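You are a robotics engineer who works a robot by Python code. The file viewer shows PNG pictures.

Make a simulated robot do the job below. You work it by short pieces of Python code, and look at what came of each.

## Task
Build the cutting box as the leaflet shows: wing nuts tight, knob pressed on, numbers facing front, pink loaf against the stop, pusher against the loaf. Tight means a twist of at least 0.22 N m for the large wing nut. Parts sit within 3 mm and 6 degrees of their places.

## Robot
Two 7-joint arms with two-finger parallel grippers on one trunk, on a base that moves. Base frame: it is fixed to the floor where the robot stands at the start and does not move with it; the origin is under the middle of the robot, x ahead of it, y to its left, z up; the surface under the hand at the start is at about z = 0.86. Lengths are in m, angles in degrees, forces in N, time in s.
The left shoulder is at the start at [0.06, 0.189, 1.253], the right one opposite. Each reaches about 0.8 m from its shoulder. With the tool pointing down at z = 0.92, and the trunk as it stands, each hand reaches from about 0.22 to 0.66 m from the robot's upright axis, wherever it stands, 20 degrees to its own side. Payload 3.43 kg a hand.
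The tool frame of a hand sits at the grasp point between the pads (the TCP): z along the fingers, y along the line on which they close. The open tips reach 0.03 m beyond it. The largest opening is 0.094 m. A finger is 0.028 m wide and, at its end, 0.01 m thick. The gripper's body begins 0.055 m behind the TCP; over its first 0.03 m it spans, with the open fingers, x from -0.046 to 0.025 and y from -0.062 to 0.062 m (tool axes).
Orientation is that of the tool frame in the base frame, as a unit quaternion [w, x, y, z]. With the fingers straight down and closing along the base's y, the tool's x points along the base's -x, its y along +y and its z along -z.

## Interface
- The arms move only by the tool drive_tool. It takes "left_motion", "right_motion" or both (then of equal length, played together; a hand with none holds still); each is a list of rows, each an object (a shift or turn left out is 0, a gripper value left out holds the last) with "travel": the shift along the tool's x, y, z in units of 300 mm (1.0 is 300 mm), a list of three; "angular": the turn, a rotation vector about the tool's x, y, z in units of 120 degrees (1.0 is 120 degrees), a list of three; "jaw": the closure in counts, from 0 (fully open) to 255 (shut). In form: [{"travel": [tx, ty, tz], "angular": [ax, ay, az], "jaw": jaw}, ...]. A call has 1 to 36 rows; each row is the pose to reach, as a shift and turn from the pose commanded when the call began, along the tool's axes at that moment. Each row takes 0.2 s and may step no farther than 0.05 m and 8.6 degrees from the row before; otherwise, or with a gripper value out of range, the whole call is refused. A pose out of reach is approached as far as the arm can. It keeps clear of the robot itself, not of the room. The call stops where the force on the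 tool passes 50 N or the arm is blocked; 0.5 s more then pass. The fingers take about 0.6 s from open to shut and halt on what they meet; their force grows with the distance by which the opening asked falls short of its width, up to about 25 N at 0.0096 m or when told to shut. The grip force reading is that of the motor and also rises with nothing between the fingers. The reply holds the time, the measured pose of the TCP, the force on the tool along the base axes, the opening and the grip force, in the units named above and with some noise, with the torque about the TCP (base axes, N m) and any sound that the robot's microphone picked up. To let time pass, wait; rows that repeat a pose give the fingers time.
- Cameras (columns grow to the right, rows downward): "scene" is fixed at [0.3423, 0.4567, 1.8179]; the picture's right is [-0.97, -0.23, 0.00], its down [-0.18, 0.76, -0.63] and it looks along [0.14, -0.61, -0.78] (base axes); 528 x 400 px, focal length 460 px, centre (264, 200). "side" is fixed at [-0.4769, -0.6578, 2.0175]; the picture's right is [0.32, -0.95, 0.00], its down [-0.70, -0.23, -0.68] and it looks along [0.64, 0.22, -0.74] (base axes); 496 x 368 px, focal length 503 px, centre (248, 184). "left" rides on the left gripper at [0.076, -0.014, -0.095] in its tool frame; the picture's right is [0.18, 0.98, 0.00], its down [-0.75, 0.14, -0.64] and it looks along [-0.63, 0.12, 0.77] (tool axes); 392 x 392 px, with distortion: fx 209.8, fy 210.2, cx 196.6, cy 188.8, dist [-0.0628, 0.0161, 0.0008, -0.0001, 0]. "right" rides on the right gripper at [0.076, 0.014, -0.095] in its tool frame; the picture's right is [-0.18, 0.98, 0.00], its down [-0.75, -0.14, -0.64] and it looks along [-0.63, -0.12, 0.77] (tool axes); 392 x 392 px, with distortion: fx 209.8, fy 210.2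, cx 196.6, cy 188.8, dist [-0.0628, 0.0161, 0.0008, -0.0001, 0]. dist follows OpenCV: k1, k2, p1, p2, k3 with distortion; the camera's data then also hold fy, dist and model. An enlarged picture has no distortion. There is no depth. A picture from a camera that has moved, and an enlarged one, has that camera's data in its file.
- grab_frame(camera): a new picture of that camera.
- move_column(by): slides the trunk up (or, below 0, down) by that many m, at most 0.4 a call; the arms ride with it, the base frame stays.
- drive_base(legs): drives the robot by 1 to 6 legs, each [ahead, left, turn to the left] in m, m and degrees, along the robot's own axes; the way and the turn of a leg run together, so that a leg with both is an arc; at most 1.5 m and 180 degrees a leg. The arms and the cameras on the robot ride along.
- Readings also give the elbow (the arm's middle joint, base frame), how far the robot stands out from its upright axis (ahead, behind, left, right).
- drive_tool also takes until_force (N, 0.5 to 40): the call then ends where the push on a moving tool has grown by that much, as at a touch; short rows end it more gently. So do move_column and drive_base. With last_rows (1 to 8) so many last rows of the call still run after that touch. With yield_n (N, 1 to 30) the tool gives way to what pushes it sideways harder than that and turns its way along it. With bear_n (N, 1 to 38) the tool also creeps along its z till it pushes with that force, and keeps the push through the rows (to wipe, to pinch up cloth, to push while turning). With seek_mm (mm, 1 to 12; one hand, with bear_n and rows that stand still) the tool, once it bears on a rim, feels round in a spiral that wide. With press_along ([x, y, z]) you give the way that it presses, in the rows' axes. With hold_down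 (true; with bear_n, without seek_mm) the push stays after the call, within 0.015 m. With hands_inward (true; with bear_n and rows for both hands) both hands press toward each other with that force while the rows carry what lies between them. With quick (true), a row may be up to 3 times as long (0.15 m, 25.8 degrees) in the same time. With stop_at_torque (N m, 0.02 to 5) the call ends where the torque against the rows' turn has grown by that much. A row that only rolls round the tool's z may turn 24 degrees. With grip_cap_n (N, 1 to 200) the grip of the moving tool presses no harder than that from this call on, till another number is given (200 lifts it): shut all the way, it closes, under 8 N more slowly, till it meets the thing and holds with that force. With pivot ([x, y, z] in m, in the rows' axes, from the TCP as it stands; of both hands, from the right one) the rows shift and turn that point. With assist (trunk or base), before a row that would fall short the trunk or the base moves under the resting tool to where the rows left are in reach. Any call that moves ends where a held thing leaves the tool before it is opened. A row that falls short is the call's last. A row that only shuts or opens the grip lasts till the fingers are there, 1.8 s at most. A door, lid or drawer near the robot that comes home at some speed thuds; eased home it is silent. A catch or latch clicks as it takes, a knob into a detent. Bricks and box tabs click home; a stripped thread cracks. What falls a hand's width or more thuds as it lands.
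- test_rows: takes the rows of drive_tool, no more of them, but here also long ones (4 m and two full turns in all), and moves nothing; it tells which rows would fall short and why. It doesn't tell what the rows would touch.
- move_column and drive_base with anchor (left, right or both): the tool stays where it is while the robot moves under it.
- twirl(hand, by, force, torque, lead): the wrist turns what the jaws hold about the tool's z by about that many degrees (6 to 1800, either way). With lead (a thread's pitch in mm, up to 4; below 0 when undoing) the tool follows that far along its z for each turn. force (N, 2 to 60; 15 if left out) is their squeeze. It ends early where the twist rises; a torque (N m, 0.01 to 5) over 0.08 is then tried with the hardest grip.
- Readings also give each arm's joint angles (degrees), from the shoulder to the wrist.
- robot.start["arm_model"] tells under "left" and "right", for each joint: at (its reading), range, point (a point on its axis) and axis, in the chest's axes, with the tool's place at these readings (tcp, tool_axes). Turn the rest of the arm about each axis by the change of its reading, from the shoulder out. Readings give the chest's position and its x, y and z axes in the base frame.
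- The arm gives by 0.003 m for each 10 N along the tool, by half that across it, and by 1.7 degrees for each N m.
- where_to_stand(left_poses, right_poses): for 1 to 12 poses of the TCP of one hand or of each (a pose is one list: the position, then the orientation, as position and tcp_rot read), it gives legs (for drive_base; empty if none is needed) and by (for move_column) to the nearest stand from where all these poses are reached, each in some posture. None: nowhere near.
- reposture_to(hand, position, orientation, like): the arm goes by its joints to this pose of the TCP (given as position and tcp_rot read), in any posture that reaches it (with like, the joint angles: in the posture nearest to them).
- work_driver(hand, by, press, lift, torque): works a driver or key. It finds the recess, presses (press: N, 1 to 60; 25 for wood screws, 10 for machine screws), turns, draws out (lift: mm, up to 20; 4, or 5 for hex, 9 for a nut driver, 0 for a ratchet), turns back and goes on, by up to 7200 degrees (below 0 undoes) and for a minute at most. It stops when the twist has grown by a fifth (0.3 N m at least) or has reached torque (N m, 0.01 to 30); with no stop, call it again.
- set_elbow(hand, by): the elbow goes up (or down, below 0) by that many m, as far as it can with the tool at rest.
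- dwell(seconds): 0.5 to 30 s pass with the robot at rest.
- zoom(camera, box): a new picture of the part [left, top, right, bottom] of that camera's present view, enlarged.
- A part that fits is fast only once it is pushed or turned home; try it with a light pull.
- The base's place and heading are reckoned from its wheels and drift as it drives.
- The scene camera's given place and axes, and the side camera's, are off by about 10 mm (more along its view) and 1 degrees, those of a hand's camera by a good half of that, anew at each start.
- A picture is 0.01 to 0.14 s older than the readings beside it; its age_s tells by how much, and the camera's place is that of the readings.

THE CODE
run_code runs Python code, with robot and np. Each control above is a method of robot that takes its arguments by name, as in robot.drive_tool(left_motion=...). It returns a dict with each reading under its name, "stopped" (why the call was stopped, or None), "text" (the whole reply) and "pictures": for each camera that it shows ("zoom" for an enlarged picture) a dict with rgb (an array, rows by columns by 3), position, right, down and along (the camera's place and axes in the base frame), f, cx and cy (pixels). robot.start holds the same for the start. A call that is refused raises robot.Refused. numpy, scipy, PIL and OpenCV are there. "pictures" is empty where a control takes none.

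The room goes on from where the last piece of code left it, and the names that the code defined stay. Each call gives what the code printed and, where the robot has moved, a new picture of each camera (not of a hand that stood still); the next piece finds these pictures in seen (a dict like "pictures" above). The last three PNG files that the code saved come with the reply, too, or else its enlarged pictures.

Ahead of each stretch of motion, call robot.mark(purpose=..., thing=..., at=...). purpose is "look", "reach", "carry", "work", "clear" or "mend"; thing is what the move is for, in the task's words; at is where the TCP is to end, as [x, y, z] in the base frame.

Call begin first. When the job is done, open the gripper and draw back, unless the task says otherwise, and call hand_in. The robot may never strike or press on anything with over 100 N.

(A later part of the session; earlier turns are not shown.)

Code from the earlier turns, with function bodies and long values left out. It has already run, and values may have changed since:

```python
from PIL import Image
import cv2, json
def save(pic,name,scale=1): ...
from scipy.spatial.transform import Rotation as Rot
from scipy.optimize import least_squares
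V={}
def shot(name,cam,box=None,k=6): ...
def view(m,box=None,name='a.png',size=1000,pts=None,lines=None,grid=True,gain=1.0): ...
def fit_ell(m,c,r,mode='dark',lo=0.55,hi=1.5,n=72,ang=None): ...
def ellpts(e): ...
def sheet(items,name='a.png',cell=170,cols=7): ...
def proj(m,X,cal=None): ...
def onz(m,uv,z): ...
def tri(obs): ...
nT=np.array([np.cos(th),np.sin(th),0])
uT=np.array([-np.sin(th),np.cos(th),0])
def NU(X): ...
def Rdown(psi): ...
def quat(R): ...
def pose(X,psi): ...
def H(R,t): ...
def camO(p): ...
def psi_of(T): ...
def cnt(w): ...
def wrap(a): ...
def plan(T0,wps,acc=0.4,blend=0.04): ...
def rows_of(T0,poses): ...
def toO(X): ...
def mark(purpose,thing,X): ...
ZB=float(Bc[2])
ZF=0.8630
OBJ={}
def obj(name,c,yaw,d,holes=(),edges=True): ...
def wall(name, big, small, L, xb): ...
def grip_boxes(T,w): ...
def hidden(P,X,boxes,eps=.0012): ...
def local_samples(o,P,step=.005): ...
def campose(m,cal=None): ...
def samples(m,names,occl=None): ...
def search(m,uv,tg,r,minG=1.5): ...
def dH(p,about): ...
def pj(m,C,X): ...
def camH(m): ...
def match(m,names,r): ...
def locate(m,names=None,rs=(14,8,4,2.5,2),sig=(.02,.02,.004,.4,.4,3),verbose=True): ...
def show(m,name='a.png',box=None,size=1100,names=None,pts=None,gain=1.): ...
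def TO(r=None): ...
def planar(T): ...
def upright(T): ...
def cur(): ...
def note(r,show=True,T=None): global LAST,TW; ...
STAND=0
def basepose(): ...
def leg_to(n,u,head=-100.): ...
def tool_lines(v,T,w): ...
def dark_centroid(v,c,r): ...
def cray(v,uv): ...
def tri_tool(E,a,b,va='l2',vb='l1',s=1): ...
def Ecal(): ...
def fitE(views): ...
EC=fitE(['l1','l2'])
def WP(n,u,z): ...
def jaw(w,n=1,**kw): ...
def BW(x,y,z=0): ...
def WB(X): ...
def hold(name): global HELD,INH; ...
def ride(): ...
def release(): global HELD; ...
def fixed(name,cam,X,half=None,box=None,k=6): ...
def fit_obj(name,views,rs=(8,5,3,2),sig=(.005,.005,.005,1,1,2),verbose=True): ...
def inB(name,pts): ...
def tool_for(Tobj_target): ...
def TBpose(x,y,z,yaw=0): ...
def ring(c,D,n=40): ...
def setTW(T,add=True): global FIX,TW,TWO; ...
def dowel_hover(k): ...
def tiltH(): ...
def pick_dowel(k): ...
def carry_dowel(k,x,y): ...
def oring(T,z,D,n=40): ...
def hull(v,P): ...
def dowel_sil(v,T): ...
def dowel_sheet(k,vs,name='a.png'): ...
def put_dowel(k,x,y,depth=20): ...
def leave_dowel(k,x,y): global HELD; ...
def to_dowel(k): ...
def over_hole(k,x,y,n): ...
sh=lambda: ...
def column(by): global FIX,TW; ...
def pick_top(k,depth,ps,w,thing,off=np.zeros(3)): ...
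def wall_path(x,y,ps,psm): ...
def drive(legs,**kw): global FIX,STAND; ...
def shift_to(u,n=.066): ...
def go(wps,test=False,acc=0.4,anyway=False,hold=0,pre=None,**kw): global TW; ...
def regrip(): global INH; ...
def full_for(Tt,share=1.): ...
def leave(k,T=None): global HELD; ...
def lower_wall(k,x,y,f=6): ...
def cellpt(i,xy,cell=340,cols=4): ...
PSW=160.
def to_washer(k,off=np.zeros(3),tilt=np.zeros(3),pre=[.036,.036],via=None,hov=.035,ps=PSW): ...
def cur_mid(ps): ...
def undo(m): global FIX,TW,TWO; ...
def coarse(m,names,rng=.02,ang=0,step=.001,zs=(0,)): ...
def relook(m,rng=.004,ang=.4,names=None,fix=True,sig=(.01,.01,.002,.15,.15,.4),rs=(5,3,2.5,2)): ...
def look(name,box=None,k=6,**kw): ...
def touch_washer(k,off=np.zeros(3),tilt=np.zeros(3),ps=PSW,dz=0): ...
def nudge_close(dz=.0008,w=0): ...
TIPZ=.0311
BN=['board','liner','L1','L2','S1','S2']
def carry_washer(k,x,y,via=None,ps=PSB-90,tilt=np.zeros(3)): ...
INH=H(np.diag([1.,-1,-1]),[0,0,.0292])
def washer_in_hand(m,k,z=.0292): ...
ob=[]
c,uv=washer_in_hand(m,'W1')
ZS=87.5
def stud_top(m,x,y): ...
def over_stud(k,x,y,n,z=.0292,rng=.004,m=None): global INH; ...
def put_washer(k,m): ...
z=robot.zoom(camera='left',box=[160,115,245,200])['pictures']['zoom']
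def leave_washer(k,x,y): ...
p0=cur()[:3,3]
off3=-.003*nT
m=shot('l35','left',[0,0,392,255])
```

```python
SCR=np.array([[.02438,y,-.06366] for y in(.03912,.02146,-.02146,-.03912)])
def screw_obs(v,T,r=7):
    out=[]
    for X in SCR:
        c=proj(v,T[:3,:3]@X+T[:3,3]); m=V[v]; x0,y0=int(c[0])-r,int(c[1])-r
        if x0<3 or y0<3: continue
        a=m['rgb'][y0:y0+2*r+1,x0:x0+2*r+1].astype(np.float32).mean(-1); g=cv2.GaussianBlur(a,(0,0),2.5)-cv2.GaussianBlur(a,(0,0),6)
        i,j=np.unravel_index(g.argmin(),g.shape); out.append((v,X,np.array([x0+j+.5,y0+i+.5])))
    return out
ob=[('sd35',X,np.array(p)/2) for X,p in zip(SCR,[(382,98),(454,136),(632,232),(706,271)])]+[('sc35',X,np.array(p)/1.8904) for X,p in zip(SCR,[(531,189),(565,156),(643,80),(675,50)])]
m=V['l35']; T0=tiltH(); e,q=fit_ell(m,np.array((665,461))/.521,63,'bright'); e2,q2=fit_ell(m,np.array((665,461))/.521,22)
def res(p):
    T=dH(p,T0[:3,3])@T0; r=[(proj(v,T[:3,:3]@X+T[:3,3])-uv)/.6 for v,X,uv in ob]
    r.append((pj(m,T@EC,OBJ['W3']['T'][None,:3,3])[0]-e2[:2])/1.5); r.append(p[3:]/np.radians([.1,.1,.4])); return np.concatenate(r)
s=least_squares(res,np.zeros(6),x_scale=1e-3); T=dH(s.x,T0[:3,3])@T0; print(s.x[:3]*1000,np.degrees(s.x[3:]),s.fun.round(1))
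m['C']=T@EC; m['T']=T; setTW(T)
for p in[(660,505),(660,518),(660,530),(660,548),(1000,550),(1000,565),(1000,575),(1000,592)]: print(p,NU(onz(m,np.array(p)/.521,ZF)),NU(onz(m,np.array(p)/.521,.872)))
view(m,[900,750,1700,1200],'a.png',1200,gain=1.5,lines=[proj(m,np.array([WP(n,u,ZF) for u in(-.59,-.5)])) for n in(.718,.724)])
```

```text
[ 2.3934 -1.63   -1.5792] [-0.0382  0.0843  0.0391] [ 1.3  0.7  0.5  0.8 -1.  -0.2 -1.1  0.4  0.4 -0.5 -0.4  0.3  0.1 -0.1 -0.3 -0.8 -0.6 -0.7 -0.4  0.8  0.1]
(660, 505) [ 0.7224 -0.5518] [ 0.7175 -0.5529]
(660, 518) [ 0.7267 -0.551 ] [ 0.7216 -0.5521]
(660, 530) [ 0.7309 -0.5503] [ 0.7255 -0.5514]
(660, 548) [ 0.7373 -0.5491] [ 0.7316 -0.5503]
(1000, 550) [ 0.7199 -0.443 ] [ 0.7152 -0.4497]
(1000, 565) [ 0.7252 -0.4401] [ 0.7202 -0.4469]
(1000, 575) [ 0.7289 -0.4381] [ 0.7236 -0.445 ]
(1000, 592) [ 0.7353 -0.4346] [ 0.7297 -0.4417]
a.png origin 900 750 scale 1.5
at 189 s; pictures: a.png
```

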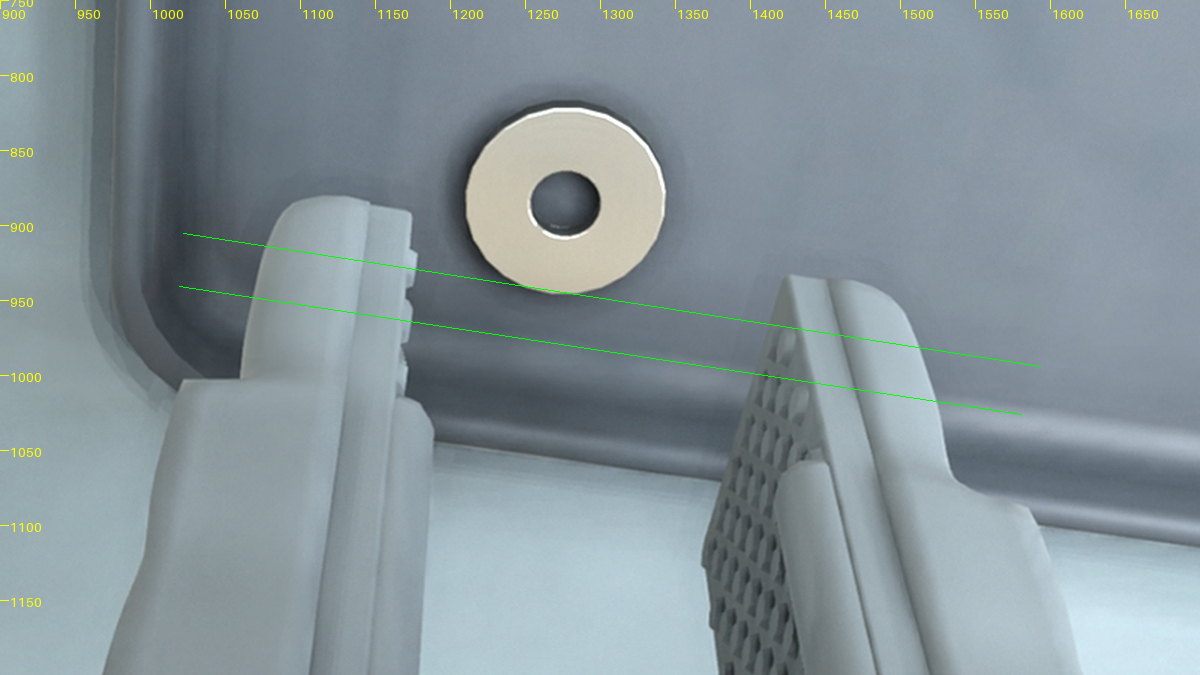

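```python
def touch_washer(k,off=np.zeros(3),tilt=np.zeros(3),ps=PSW,dz=0):
    c=OBJ[k]['T'][:3,3]+off; g=np.r_[c[:2],ZF+TIPZ+dz]
    return go([dict(p=g+[0,0,.012],psi=ps,tilt=tilt,b=.003,v=.11),dict(p=g+[0,0,.002],psi=ps,tilt=tilt,b=.001,v=.11),dict(p=g+[0,0,-.0025],psi=ps,tilt=tilt,v=.025)],until_force=2.5)
r=touch_washer('W3',off3); print('tips',(cur()[2,3]-TIPZ-ZF)*1000)
assert abs(cur()[2,3]-TIPZ-ZF)<.0026
r=nudge_close()
z=robot.zoom(camera='left',box=[160,115,245,200])['pictures']['zoom']; save(z,'c.png',2)
assert .017<r['left_grip_width']<.0205
hold('W3'); INH=H(np.diag([1.,-1,-1]),[-.003,0,.0292]); ride()
carry_washer('W3',170,40.5,via=WP(.66,-.36,1.04)); m=over_stud('W3',170,40.5,36,rng=.008)
```

```text
t 192.1 stop: None | W [ 0.4726 -0.7608  0.8952] psi 160.00 read-W mm [-1.1  1.2  0. ] -0.24 tilt [-0.53  0.32] 
   F [-0.4, 0.1, 1.5] M [-0.03, 0.03, -0.01] w 0.0281 g 0.1 | J [46.1, 84.0, 12.3, 37.6, 0.3, 46.4, 34.1] chest z 1.2986
    ["stopped in row 11 (left hand): the force on the tool changed by as much as was asked; the commanded pose now lies on the row's line, as far along as the tool got"]
tips 1.1076241726170055
t 193.2 stop: None | W [ 0.4726 -0.7608  0.8944] psi 160.00 read-W mm [-1.3  0.9  0.8] -0.02 tilt [-0.19  0.26] 
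   F [0.0, -1.0, 1.5] M [-0.06, -0.01, -0.01] w 0.0173 g 25.3 | J [46.0, 83.6, 12.6, 37.9, 0.0, 46.0, 34.5] chest z 1.2986
in hand [-3.    0.   29.51]
t 198.3 stop: None | W [ 0.6744 -0.1753  1.0219] psi 159.10 read-W mm [-0.7 -0.3 -0. ] 0.30 tilt [-0.07  0.25] 
   F [0.7, -0.4, -0.5] M [-0.02, -0.03, -0.01] w 0.0172 g 25.1 | J [117.1, 60.5, 17.1, 52.7, -0.3, 49.6, -36.9] chest z 1.2982
  coarse 3.23 [-0.0073  0.0013 -0.001   0.4   ]
  locate l36 n 457 med 0.40 in 0.70 shift mm [-0.07 -0.44  0.66] deg [-0.03  0.01  0.13] sd mm [0.08 0.14 0.08] {'board': (95, 0.24), 'liner': (44, 0.97), 'L1': (117, 0.27), 'L2': (42, 0.97), 'S1': (93, 0.84), 'S2': (66, 0.46)}
  tool [ 0.6677 -0.1744  1.0215] psi 159.93 tilt [-0.08  0.22] | vs expected mm [-6.77  0.95 -0.34] 0.83
  washer in tool [-3.62  0.  ] inliers 39 of 48
  stud top [169.88  40.19  87.5 ] dia 4.23 q 0.72 NOT used
  washer over board [171.39  34.37 110.65]
b.png origin 1050 760 scale 2.0
a.png origin 0 0 scale 0.4008
at 198 s; pictures: scene, left, side, c.png, b.png, a.png
```

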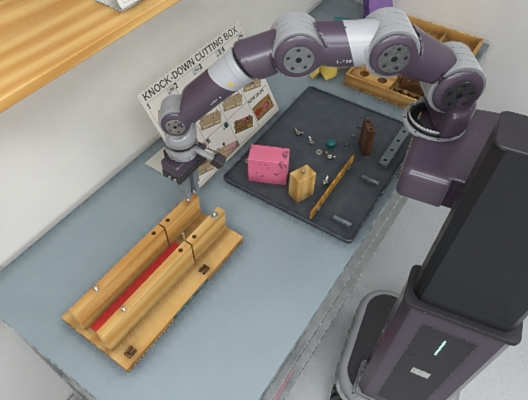

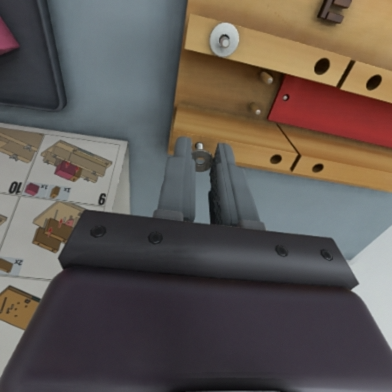

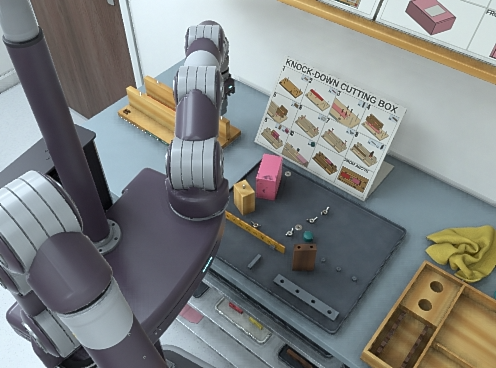

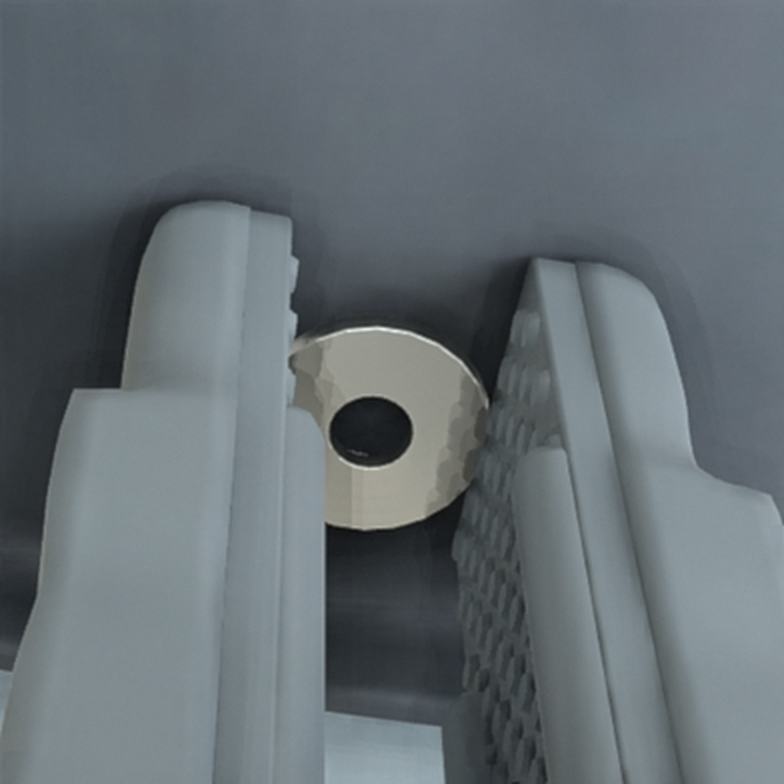

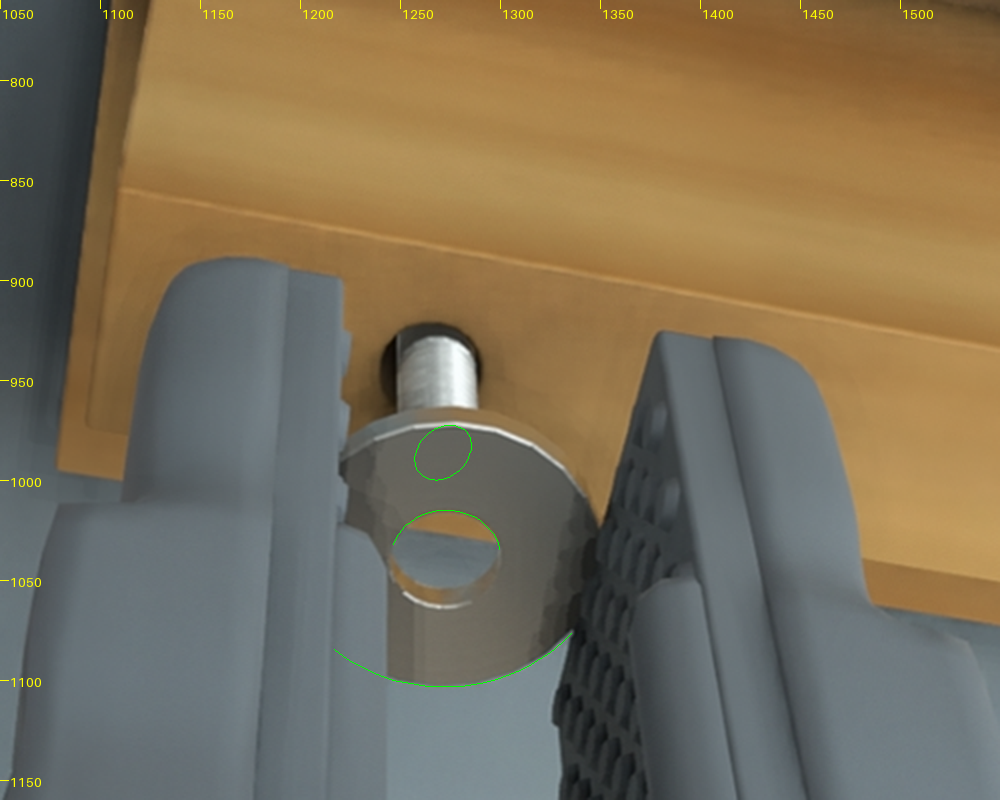

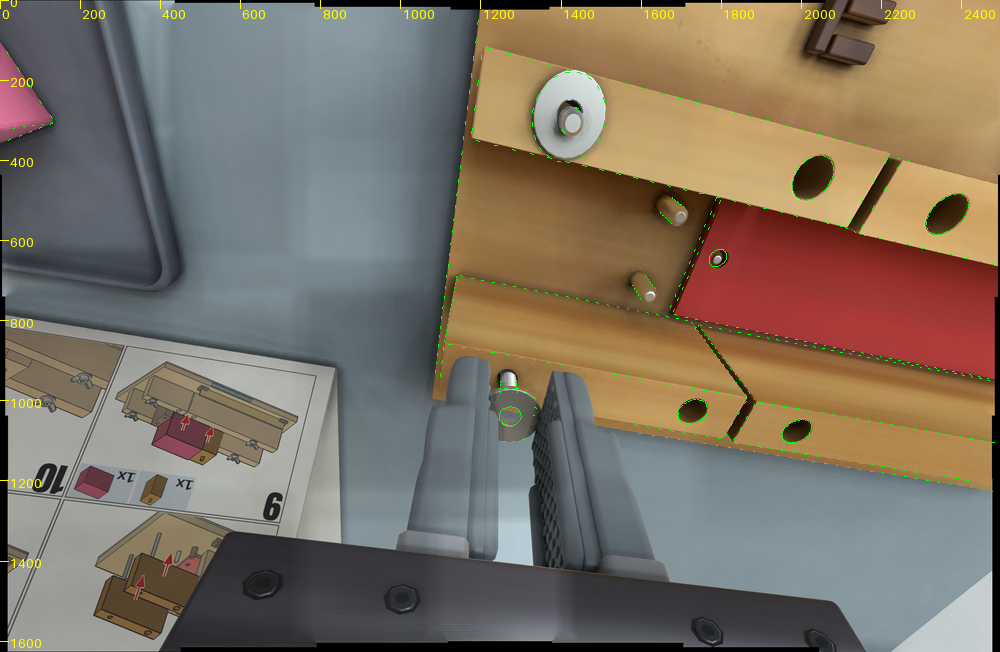

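```python
put_washer('W3',m)
z=robot.zoom(camera='left',box=[160,115,245,200])['pictures']['zoom']; save(z,'a.png',2)
print(basepose(),NU(sh()))
```

```text
t 200.9 stop: None | W [ 0.6739 -0.1753  0.9869] psi 159.68 read-W mm [-0.2 -0.5  0.8] 0.30 tilt [-0.21  0.15] 
   F [-1.1, -1.4, 1.3] M [-0.07, -0.02, 0.0] w 0.0173 g 25.0 | J [116.9, 67.4, 15.6, 47.6, -0.2, 49.4, -36.8] chest z 1.2982
  washer top [170.1037  40.5787  76.0093]
[  0.0667  -0.2326 -99.8264] [ 0.2659 -0.2547]
at 201 s; pictures: scene, left, side, a.png
```

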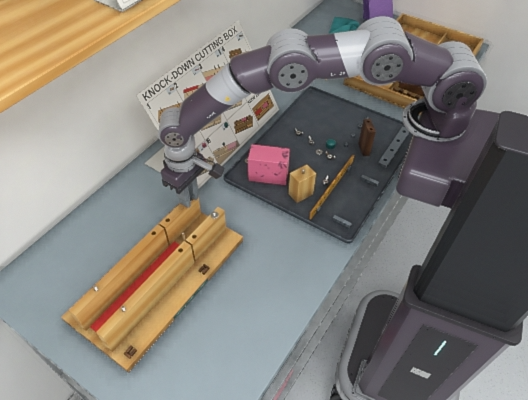

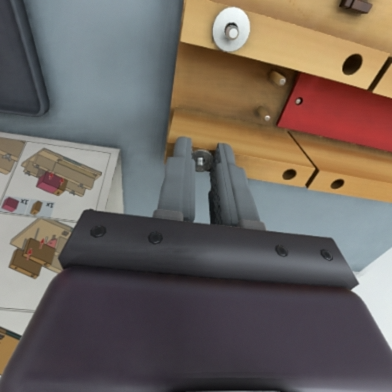

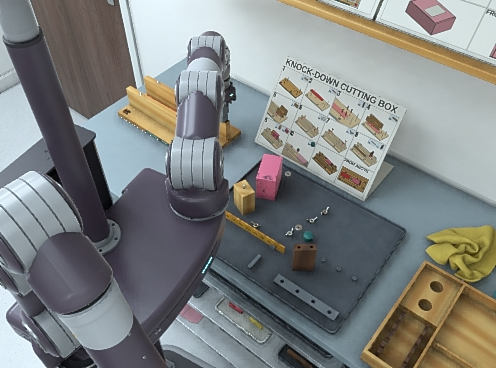

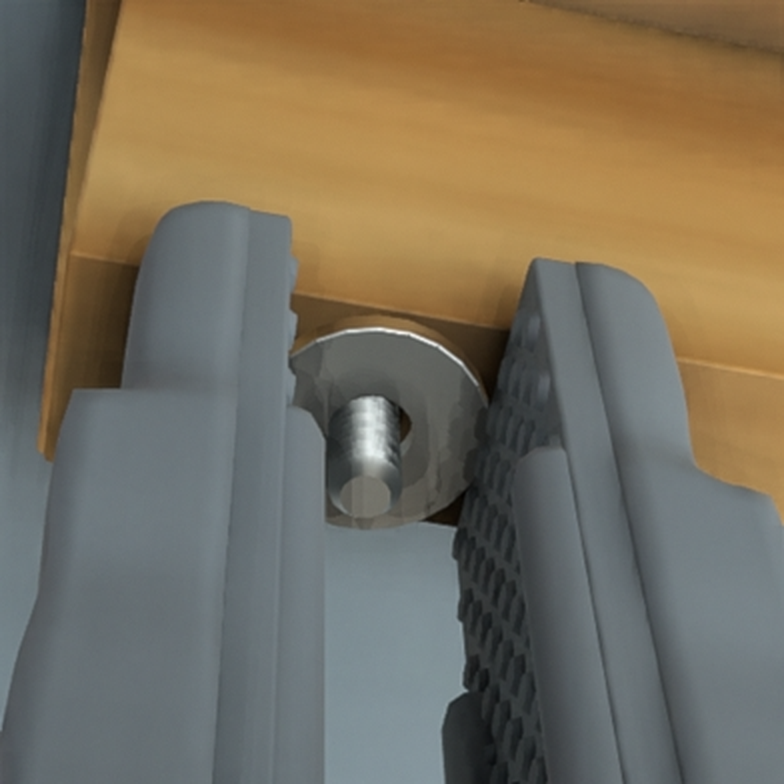

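```python
leave_washer('W3',170,40.5)
p0=cur()[:3,3]; mark('clear','washer',np.r_[p0[:2],1.03])
go([dict(p=np.r_[p0[:2],1.03],w=.028,v=.6)],pre=[.028,.028])
mark('reach','washer',np.r_[OBJ['W2']['T'][:2,3],ZF+.03])
shift_to(.075)
to_washer('W2',pre=None,hov=.045,via=WP(.58,0,1.04))
m=look('l37',rng=.012,ang=1.2,sig=(.01,.01,.002,.15,.15,1)); show('l37','a.png',size=1300); print(NU(sh()))
```

```text
t 203.2 stop: None | W [ 0.6739 -0.1753  1.03  ] psi 159.68 read-W mm [-0.6 -0.2 -1. ] 0.30 tilt [0. 0.] 
   F [-0.1, -0.2, 0.4] M [-0.03, 0.01, 0.03] w 0.0285 g 0.0 | J [117.0, 61.1, 15.8, 51.3, -0.2, 51.8, -36.9] chest z 1.2982
t 205.2 stop: None | W [0.7803 0.1158 1.0295] psi 159.76 read-W mm [0. 0. 0.] 0.00 tilt [-0.24 -0.08] 
   F [-1.1, 1.0, -1.1] M [-0.04, -0.01, -0.02] w 0.0285 g 0.1 | J [116.8, 60.7, 16.1, 51.8, -0.3, 51.5, -36.7] chest z 1.2987
   base n,u,heading [   0.0659    0.0753 -100.0264]
t 210.4 stop: None | W [ 0.4009 -0.5129  0.938 ] psi 160.00 read-W mm [-2.  -1.6 -1.1] -0.24 tilt [-0.09  0.13] 
   F [0.1, -0.3, -0.1] M [0.03, 0.0, 0.0] w 0.0285 g 0.0 | J [26.0, 63.4, 24.2, 56.0, 0.2, 36.5, 53.8] chest z 1.2984
  coarse 3.59 [0.001 0.003 0.    0.4  ]
  locate l37 n 169 med 0.49 in 0.73 shift mm [-0.12  0.09  0.14] deg [-0.05 -0.   -0.11] sd mm [0.19 0.22 0.13] {'pusher': (23, 0.78), 'loaf': (39, 0.55), 'W2': (40, 0.41), 'ruler': (28, 0.18), 'N1': (20, 0.75), 'N4': (19, 0.51)}
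  tool [ 0.4023 -0.5101  0.9382] psi 160.05 tilt [-0.09  0.08] | vs expected mm [1.46 2.82 0.15] 0.05
a.png origin 0 0 scale 0.521
[0.267  0.0558]
at 210 s; pictures: scene, right, left, side, a.png
```

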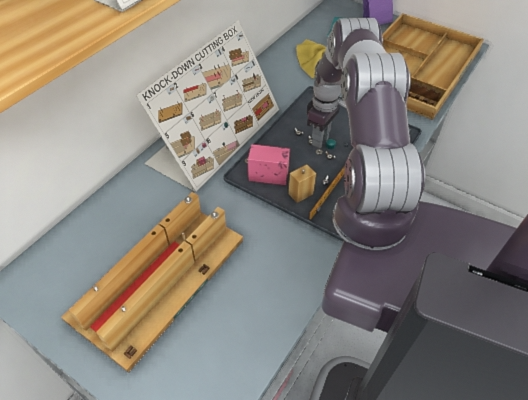

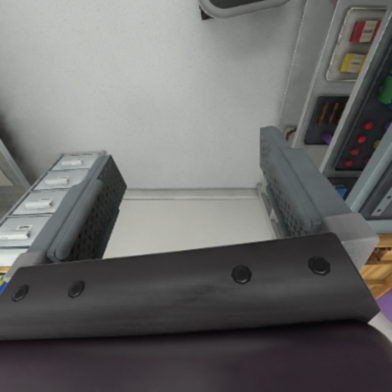

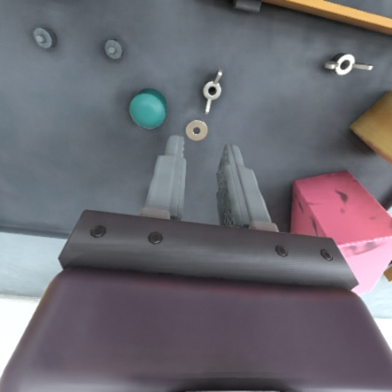

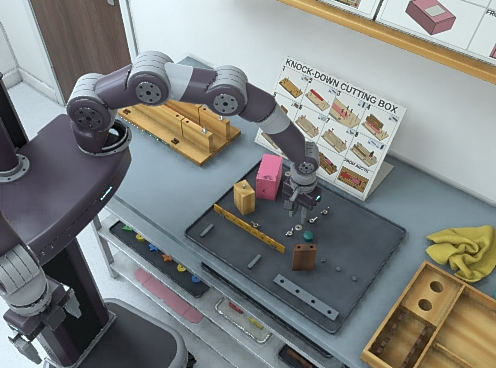

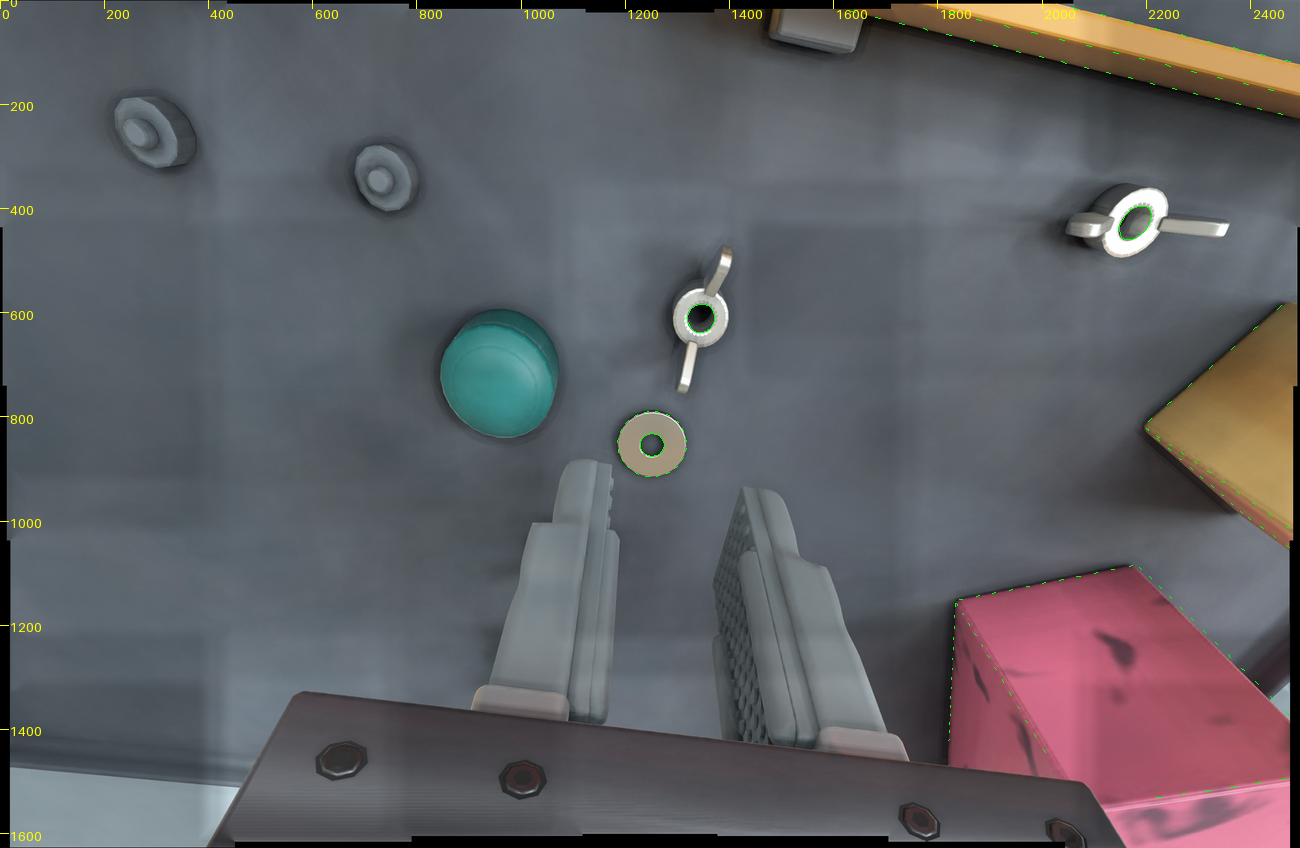

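```python
print(cur())
```

```text
[[-0.94    0.3411  0.      0.4023]
 [ 0.3411  0.94    0.     -0.5101]
 [ 0.      0.     -1.      0.9382]
 [ 0.      0.      0.      1.    ]]
at 210 s; pictures: none, as the robot has not moved
```

```python
print(NU(cur()[:3,3]),NU(OBJ['W2']['T'][:3,3]),NU(BW(-125,-40.5,90)),NU(BW(-125,40.5,90)),NU(BW(170,40.5,90)),NU(BW(170,-40.5,90)), sh())
touch_washer('W2'); nudge_close(); hold('W2')
```

```text
[ 0.5525 -0.3417] [ 0.5521 -0.3449] [0.6204 0.3621] [0.7014 0.3608] [0.6967 0.0659] [0.6157 0.0671] [ 0.27   -0.0389  1.2983]
t 213.8 stop: None | W [ 0.4009 -0.5129  0.8955] psi 160.00 read-W mm [-0.2 -2.4 -0. ] -0.19 tilt [-0.09  0.13] 
   F [0.3, 0.4, 0.5] M [-0.02, 0.01, 0.0] w 0.0284 g 0.0 | J [25.8, 72.4, 22.1, 49.6, 0.2, 36.0, 54.0] chest z 1.2984
    ["stopped in row 13 (left hand): the force on the tool changed by as much as was asked; the commanded pose now lies on the row's line, as far along as the tool got"]
t 214.8 stop: None | W [ 0.4009 -0.5129  0.8947] psi 160.00 read-W mm [-0.2 -2.5  0.7] -0.19 tilt [0. 0.] 
   F [1.0, -1.6, 1.7] M [-0.07, -0.06, -0.02] w 0.0174 g 24.9 | J [25.8, 72.4, 22.1, 49.6, 0.1, 35.9, 54.1] chest z 1.2984
in hand [ 0.     -0.     29.7626]
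at 215 s; pictures: scene, left, side
```

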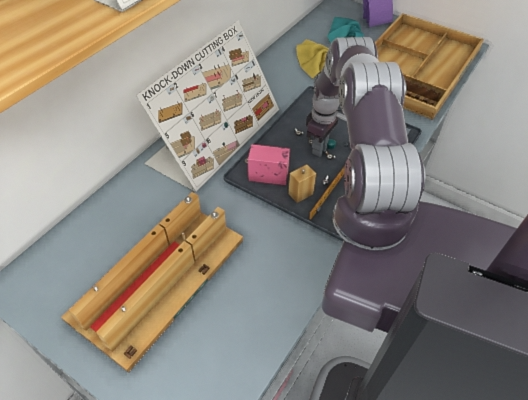

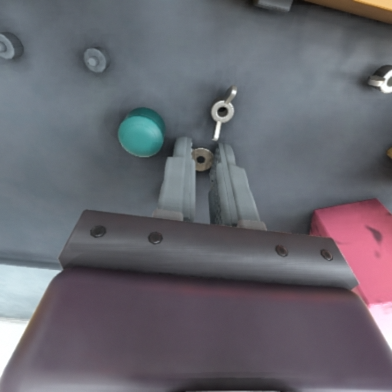

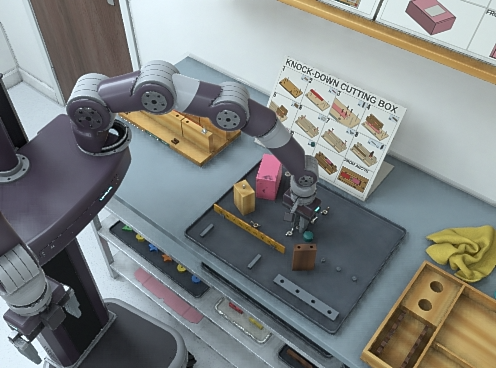

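```python
INH=H(np.diag([1.,-1,-1]),[0,0,.0292]); ride(); carry_washer('W2',-125,-40.5,via=WP(.565,-.2,1.04)); m=over_stud('W2',-125,-40.5,38,rng=.008)
```

```text
t 220.3 stop: None | W [0.7068 0.1281 1.0219] psi 159.10 read-W mm [ 1.1 -0.5 -0. ] 0.25 tilt [-0.43  0.19] 
   F [-0.3, 0.3, -0.5] M [0.03, 0.02, 0.03] w 0.0174 g 25.1 | J [120.6, 46.3, 27.3, 68.9, -0.3, 37.7, -40.9] chest z 1.2986
  coarse 3.26 [-0.0007  0.0007 -0.002   0.    ]
  locate l38 n 429 med 0.28 in 0.87 shift mm [-0.77  0.24  0.22] deg [-0.1  -0.09  0.18] sd mm [0.15 0.19 0.09] {'board': (94, 0.26), 'liner': (38, 0.51), 'L1': (122, 0.26), 'L2': (151, 0.48), 'S1': (19, 0.47), 'S2': (5, 0.52)}
  tool [0.7056 0.1291 1.0202] psi 159.52 tilt [-0.35  0.09] | vs expected mm [-1.24  0.98 -1.64] 0.42
  washer in tool [-2.23  0.05] inliers 42 of 48
  stud top [-125.07  -40.65   87.5 ] dia 3.95 q 0.13 used
  washer over board [-125.52  -39.96  109.35]
b.png origin 1050 760 scale 2.0
a.png origin 0 0 scale 0.4008
at 220 s; pictures: scene, left, side, b.png, a.png
```

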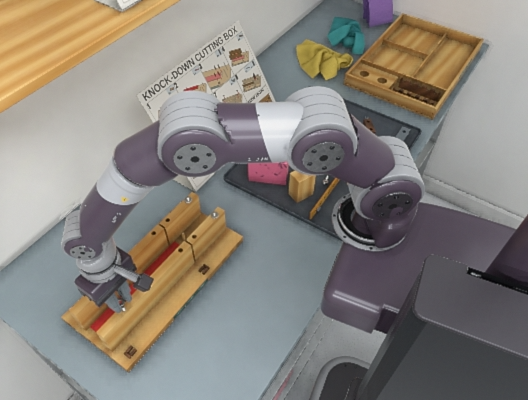

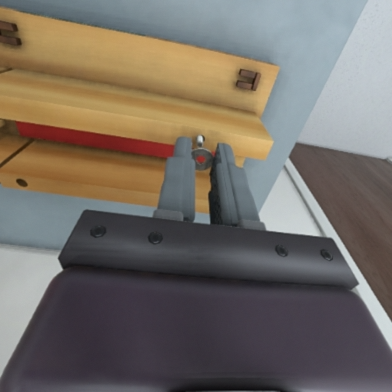

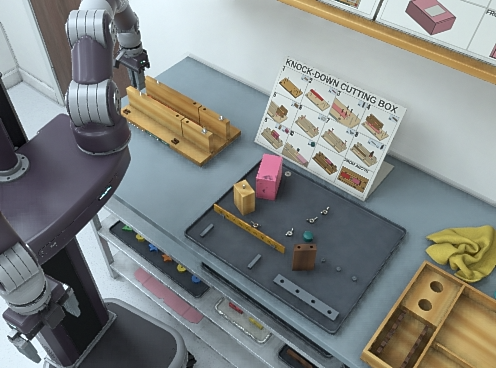

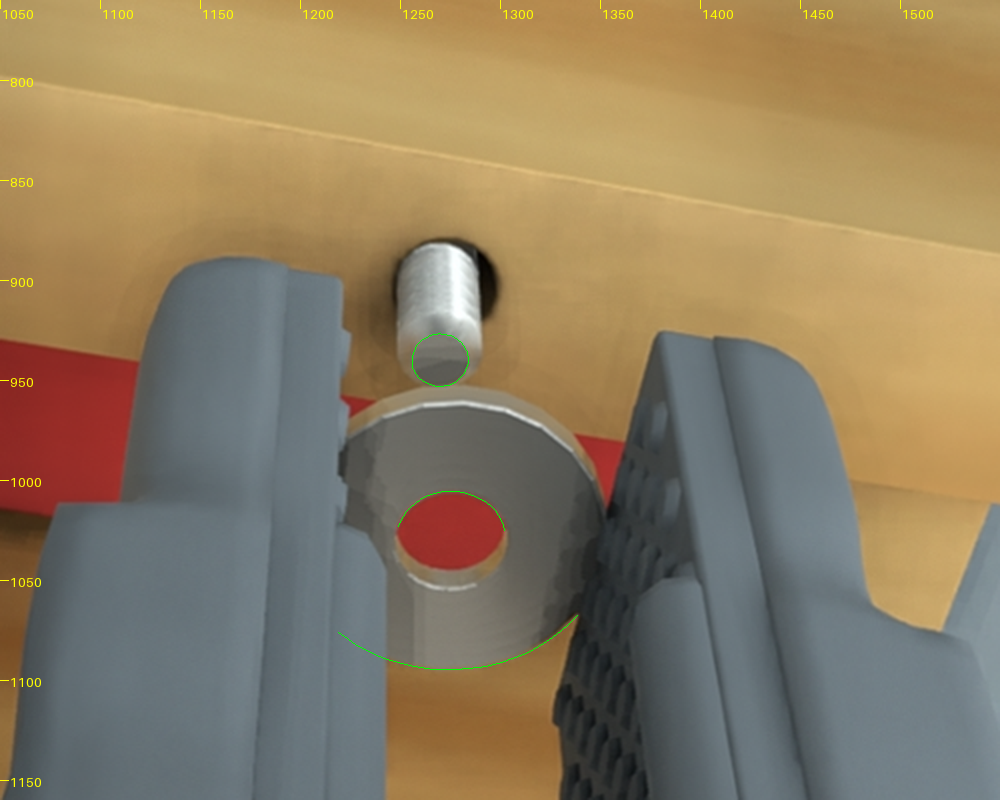

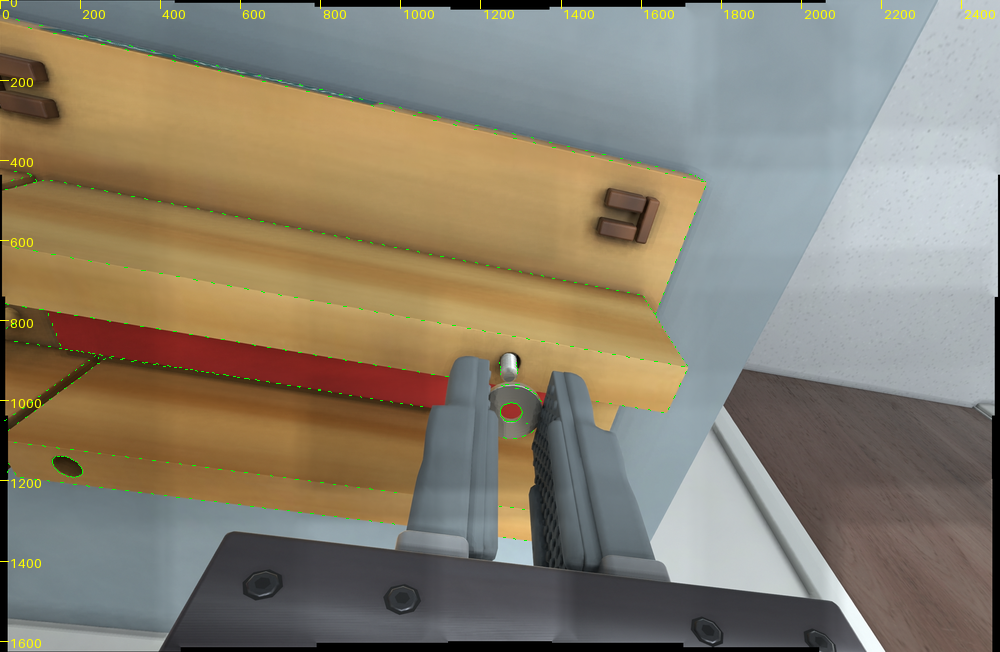

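```python
put_washer('W2',m)
m2=shot('l38b','left',[150,110,270,210]); view(m2,None,'a.png',800)
```

```text
t 223.4 stop: None | W [0.7048 0.1289 0.9879] psi 159.24 read-W mm [0.6 0.8 0. ] 0.24 tilt [-0.45  0.07] 
   F [-0.5, -1.3, 0.9] M [-0.04, -0.02, -0.02] w 0.0174 g 24.9 | J [120.7, 50.7, 27.9, 66.6, -0.3, 35.1, -41.0] chest z 1.2986
    ["stopped in row 11 (left hand): the force on the tool changed by as much as was asked; the commanded pose now lies on the row's line, as far along as the tool got"]
  washer top [-125.08    -40.4679   77.0471]
a.png origin 0 0 scale 1.0989
at 223 s; pictures: scene, left, side, a.png
```

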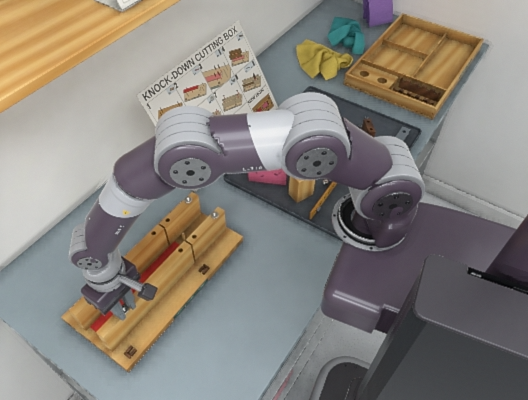

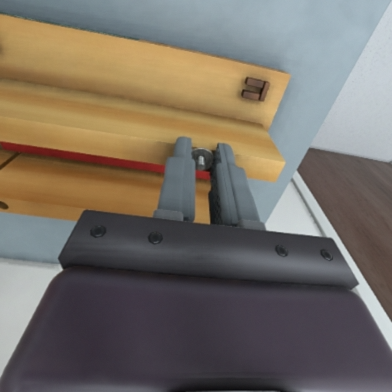

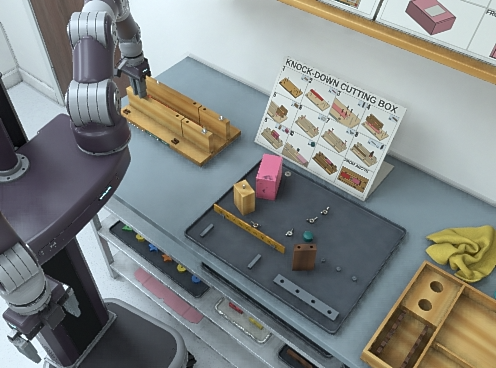

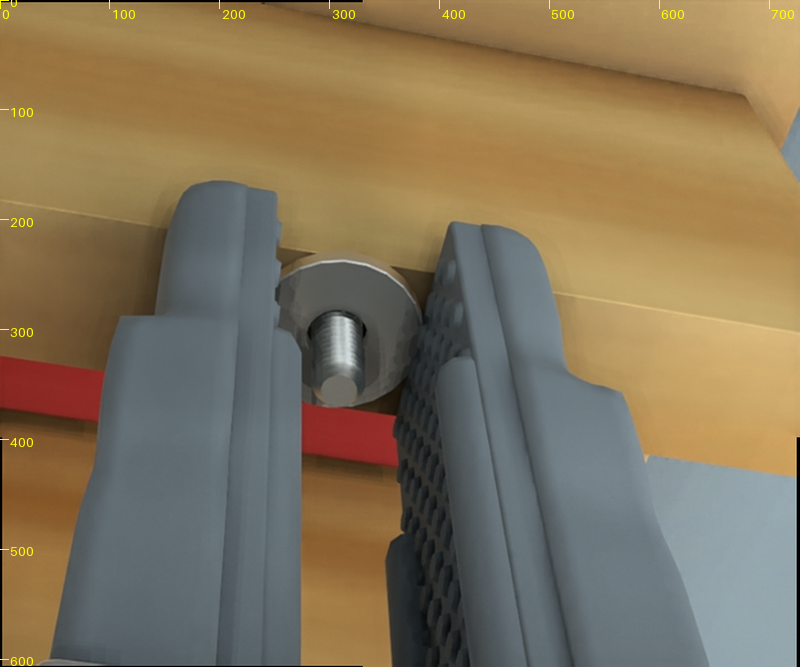

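```python
leave_washer('W2',-125,-40.5)
ref=V['sc0f']; f0=robot.start['pictures']['scene']
def sc2ref(uv): return (np.array(uv,float)-[f0['cx'],f0['cy']])/f0['f']*ref['f']+[ref['cx'],ref['cy']]
for uv in [(196,190),(283,114),(240,152)]:
    X=onz(ref,sc2ref([uv]),.86)[0]; print(NU(X))
for k in['loaf','pusher','W4','stop','ruler']:
    print(k,NU(OBJ[k]['T'][:3,3]),OBJ[k]['T'][2,3],psi_of(OBJ[k]['T']),OBJ[k]['d'])
T=OBJ['loaf']['T']; d=OBJ['loaf']['d']
print([NU(T[:3,:3]@np.array([a*d[0]/2,b*d[1]/2,0])+T[:3,3]).round(4) for a in(-1,1) for b in(-1,1)])
print(nT,uT,[ (k,OBJ[k].get('skip')) for k in OBJ])
```

```text
[ 0.7625 -0.0282]
[ 0.7344 -0.4334]
[ 0.7483 -0.2165]
loaf [ 0.6248 -0.1829] 0.9486685933814805 5.104924588759111 [0.1047 0.058  0.0841]
pusher [ 0.5142 -0.1751] 0.9473846800141835 48.14660483003017 [0.0549 0.039  0.0835]
W4 [ 0.7053 -0.1972] 0.864896787692086 -1.874551865450231e-11 [0.012  0.012  0.0015]
stop [ 0.448  -0.4298] 0.957938704069641 -69.55282577002887 [0.0568 0.0199 0.095 ]
ruler [ 0.4521 -0.2397] 0.8914768670986832 -109.1673056948826 [0.2496 0.004  0.028 ]
[array([ 0.5897, -0.2314]), array([ 0.5651, -0.1789]), array([ 0.6845, -0.187 ]), array([ 0.6599, -0.1345])]
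[ 0.9397 -0.342   0.    ] [0.342  0.9397 0.    ] [('board', None), ('L1', False), ('L2', False), ('S1', False), ('S2', False), ('liner', False), ('stop', None), ('pusher', None), ('loaf', None), ('W1', True), ('W2', True), ('W3', True), ('W4', None), ('ruler', None), ('D1', False), ('D2', False), ('D3', False), ('D4', False), ('rack', None), ('N1', None), ('N2', None), ('N3', None), ('N4', None)]
at 223 s; pictures: none, as the robot has not moved
```

```python
refd=V['sd0f']; fd=robot.start['pictures']['side']
def sd2ref(uv): return (np.array(uv,float)-[fd['cx'],fd['cy']])/fd['f']*refd['f']+[refd['cx'],refd['cy']]
for a,b in [((138,98),(280,57)),((241,21),(407,96)),((283,114),(368,199)),((196,190),(254,140))]:
    try:
        X=tri([(ref,sc2ref(a)),(refd,sd2ref(b))]); 
        X=X[0] if isinstance(X,tuple) else X
        print(NU(X),X[2])
    except Exception as e: print(e)
```

```text
[ 0.8928 -0.0157] 1.122818098616149
[ 0.8964 -0.4296] 1.1465987644641478
[ 0.7526 -0.4457] 0.8604313252280669
[ 0.7552 -0.0213] 0.8713351727143654
at 223 s; pictures: none, as the robot has not moved
```

```python
TL4=np.radians(3.5)*uT; OFF4=(-.003+TIPZ*np.sin(np.radians(3.5)))*nT
to_washer('W4',off=OFF4,tilt=TL4,pre=[.028,.028],via=WP(.665,.06,1.055),hov=.098,ps=160)
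m=look('l39',rng=.006); show(m,'a.png',size=1100)
```

```text
t 228.4 stop: None | W [ 0.5943 -0.4261  0.991 ] psi 160.00 read-W mm [-0.8 -0.5 -1.1] -0.07 tilt [-3.53  1.14] 
   F [-0.9, 0.3, -0.1] M [0.0, 0.0, 0.01] w 0.0283 g 0.0 | J [50.8, 61.8, 19.5, 53.8, 2.5, 48.1, 27.4] chest z 1.2995
  coarse 3.43 [ 0.     0.    -0.001  0.   ]
  locate l39 n 163 med 0.48 in 0.80 shift mm [-0.69  0.09 -0.16] deg [-0.05 -0.09  0.1 ] sd mm [0.2  0.13 0.07] {'board': (37, 0.28), 'S1': (2, 0.65), 'loaf': (64, 0.53), 'W4': (40, 0.28), 'N3': (20, 0.36)}
  tool [ 0.5938 -0.426   0.99  ] psi 160.03 tilt [-3.44  1.09] | vs expected mm [-0.51  0.13 -1.03] 0.03
a.png origin 0 0 scale 0.4409
at 228 s; pictures: scene, left, side, a.png
```

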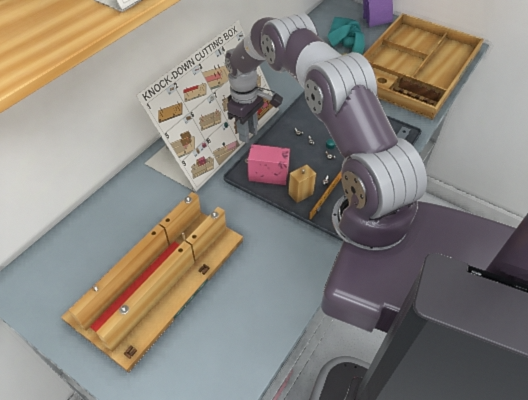

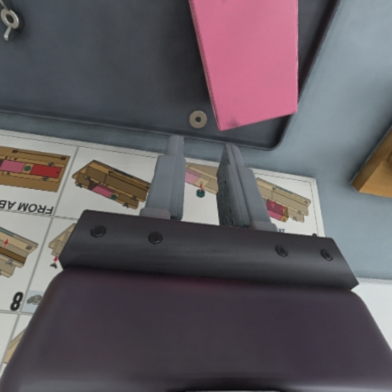

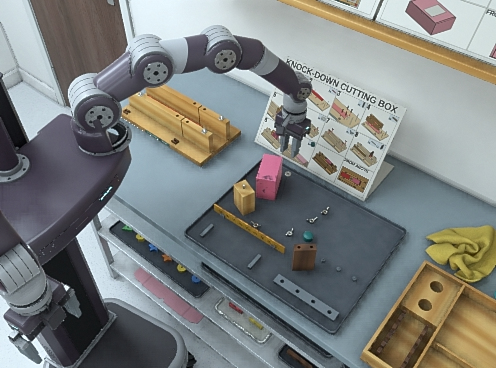

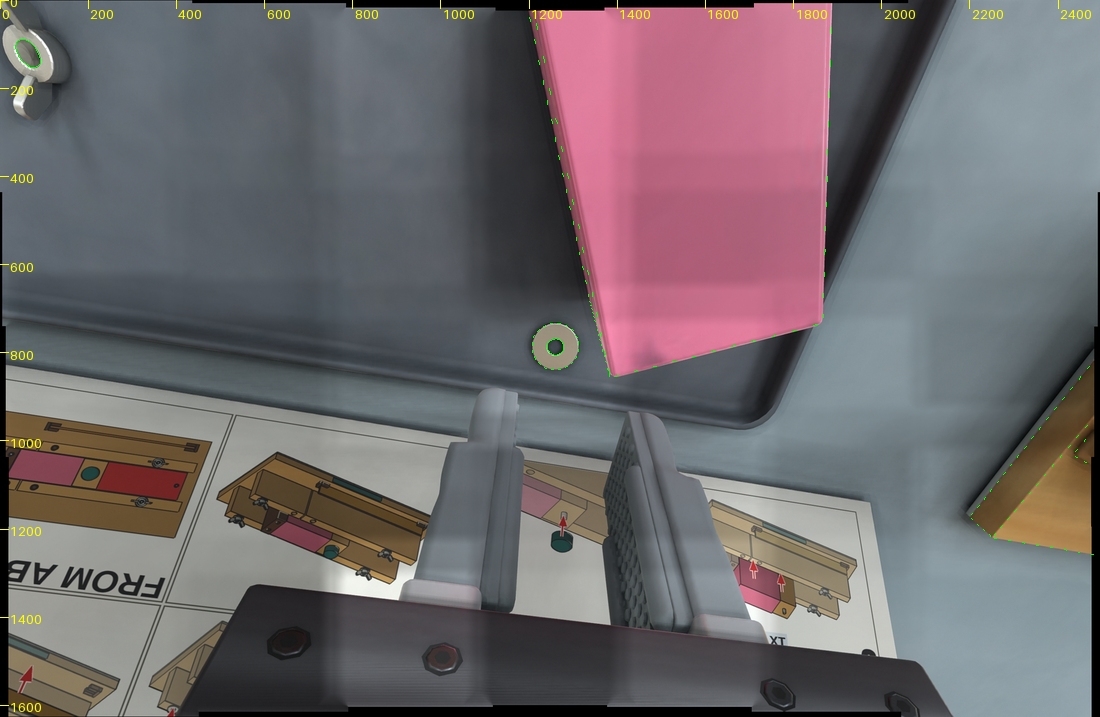

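```python
touch_washer('W4',off=OFF4,tilt=TL4,ps=160,dz=.0008); print(ZF+TIPZ+.0008)
m2=shot('l39b','left',[130,90,300,220]); view(m2,None,'a.png',900)
```

```text
t 233.7 stop: None | W [ 0.5943 -0.4261  0.8941] psi 160.00 read-W mm [ 0.1  0.7 -0. ] 0.04 tilt [-3.4   1.23] 
   F [0.9, 0.1, 1.3] M [-0.03, -0.05, 0.01] w 0.0285 g 0.3 | J [50.8, 79.4, 16.2, 42.0, 2.5, 45.4, 27.3] chest z 1.2995
    ["stopped in row 23 (left hand): the force on the tool changed by as much as was asked; the commanded pose now lies on the row's line, as far along as the tool got"]
0.8949
a.png origin 0 0 scale 0.8629
at 234 s; pictures: scene, left, side, a.png
```

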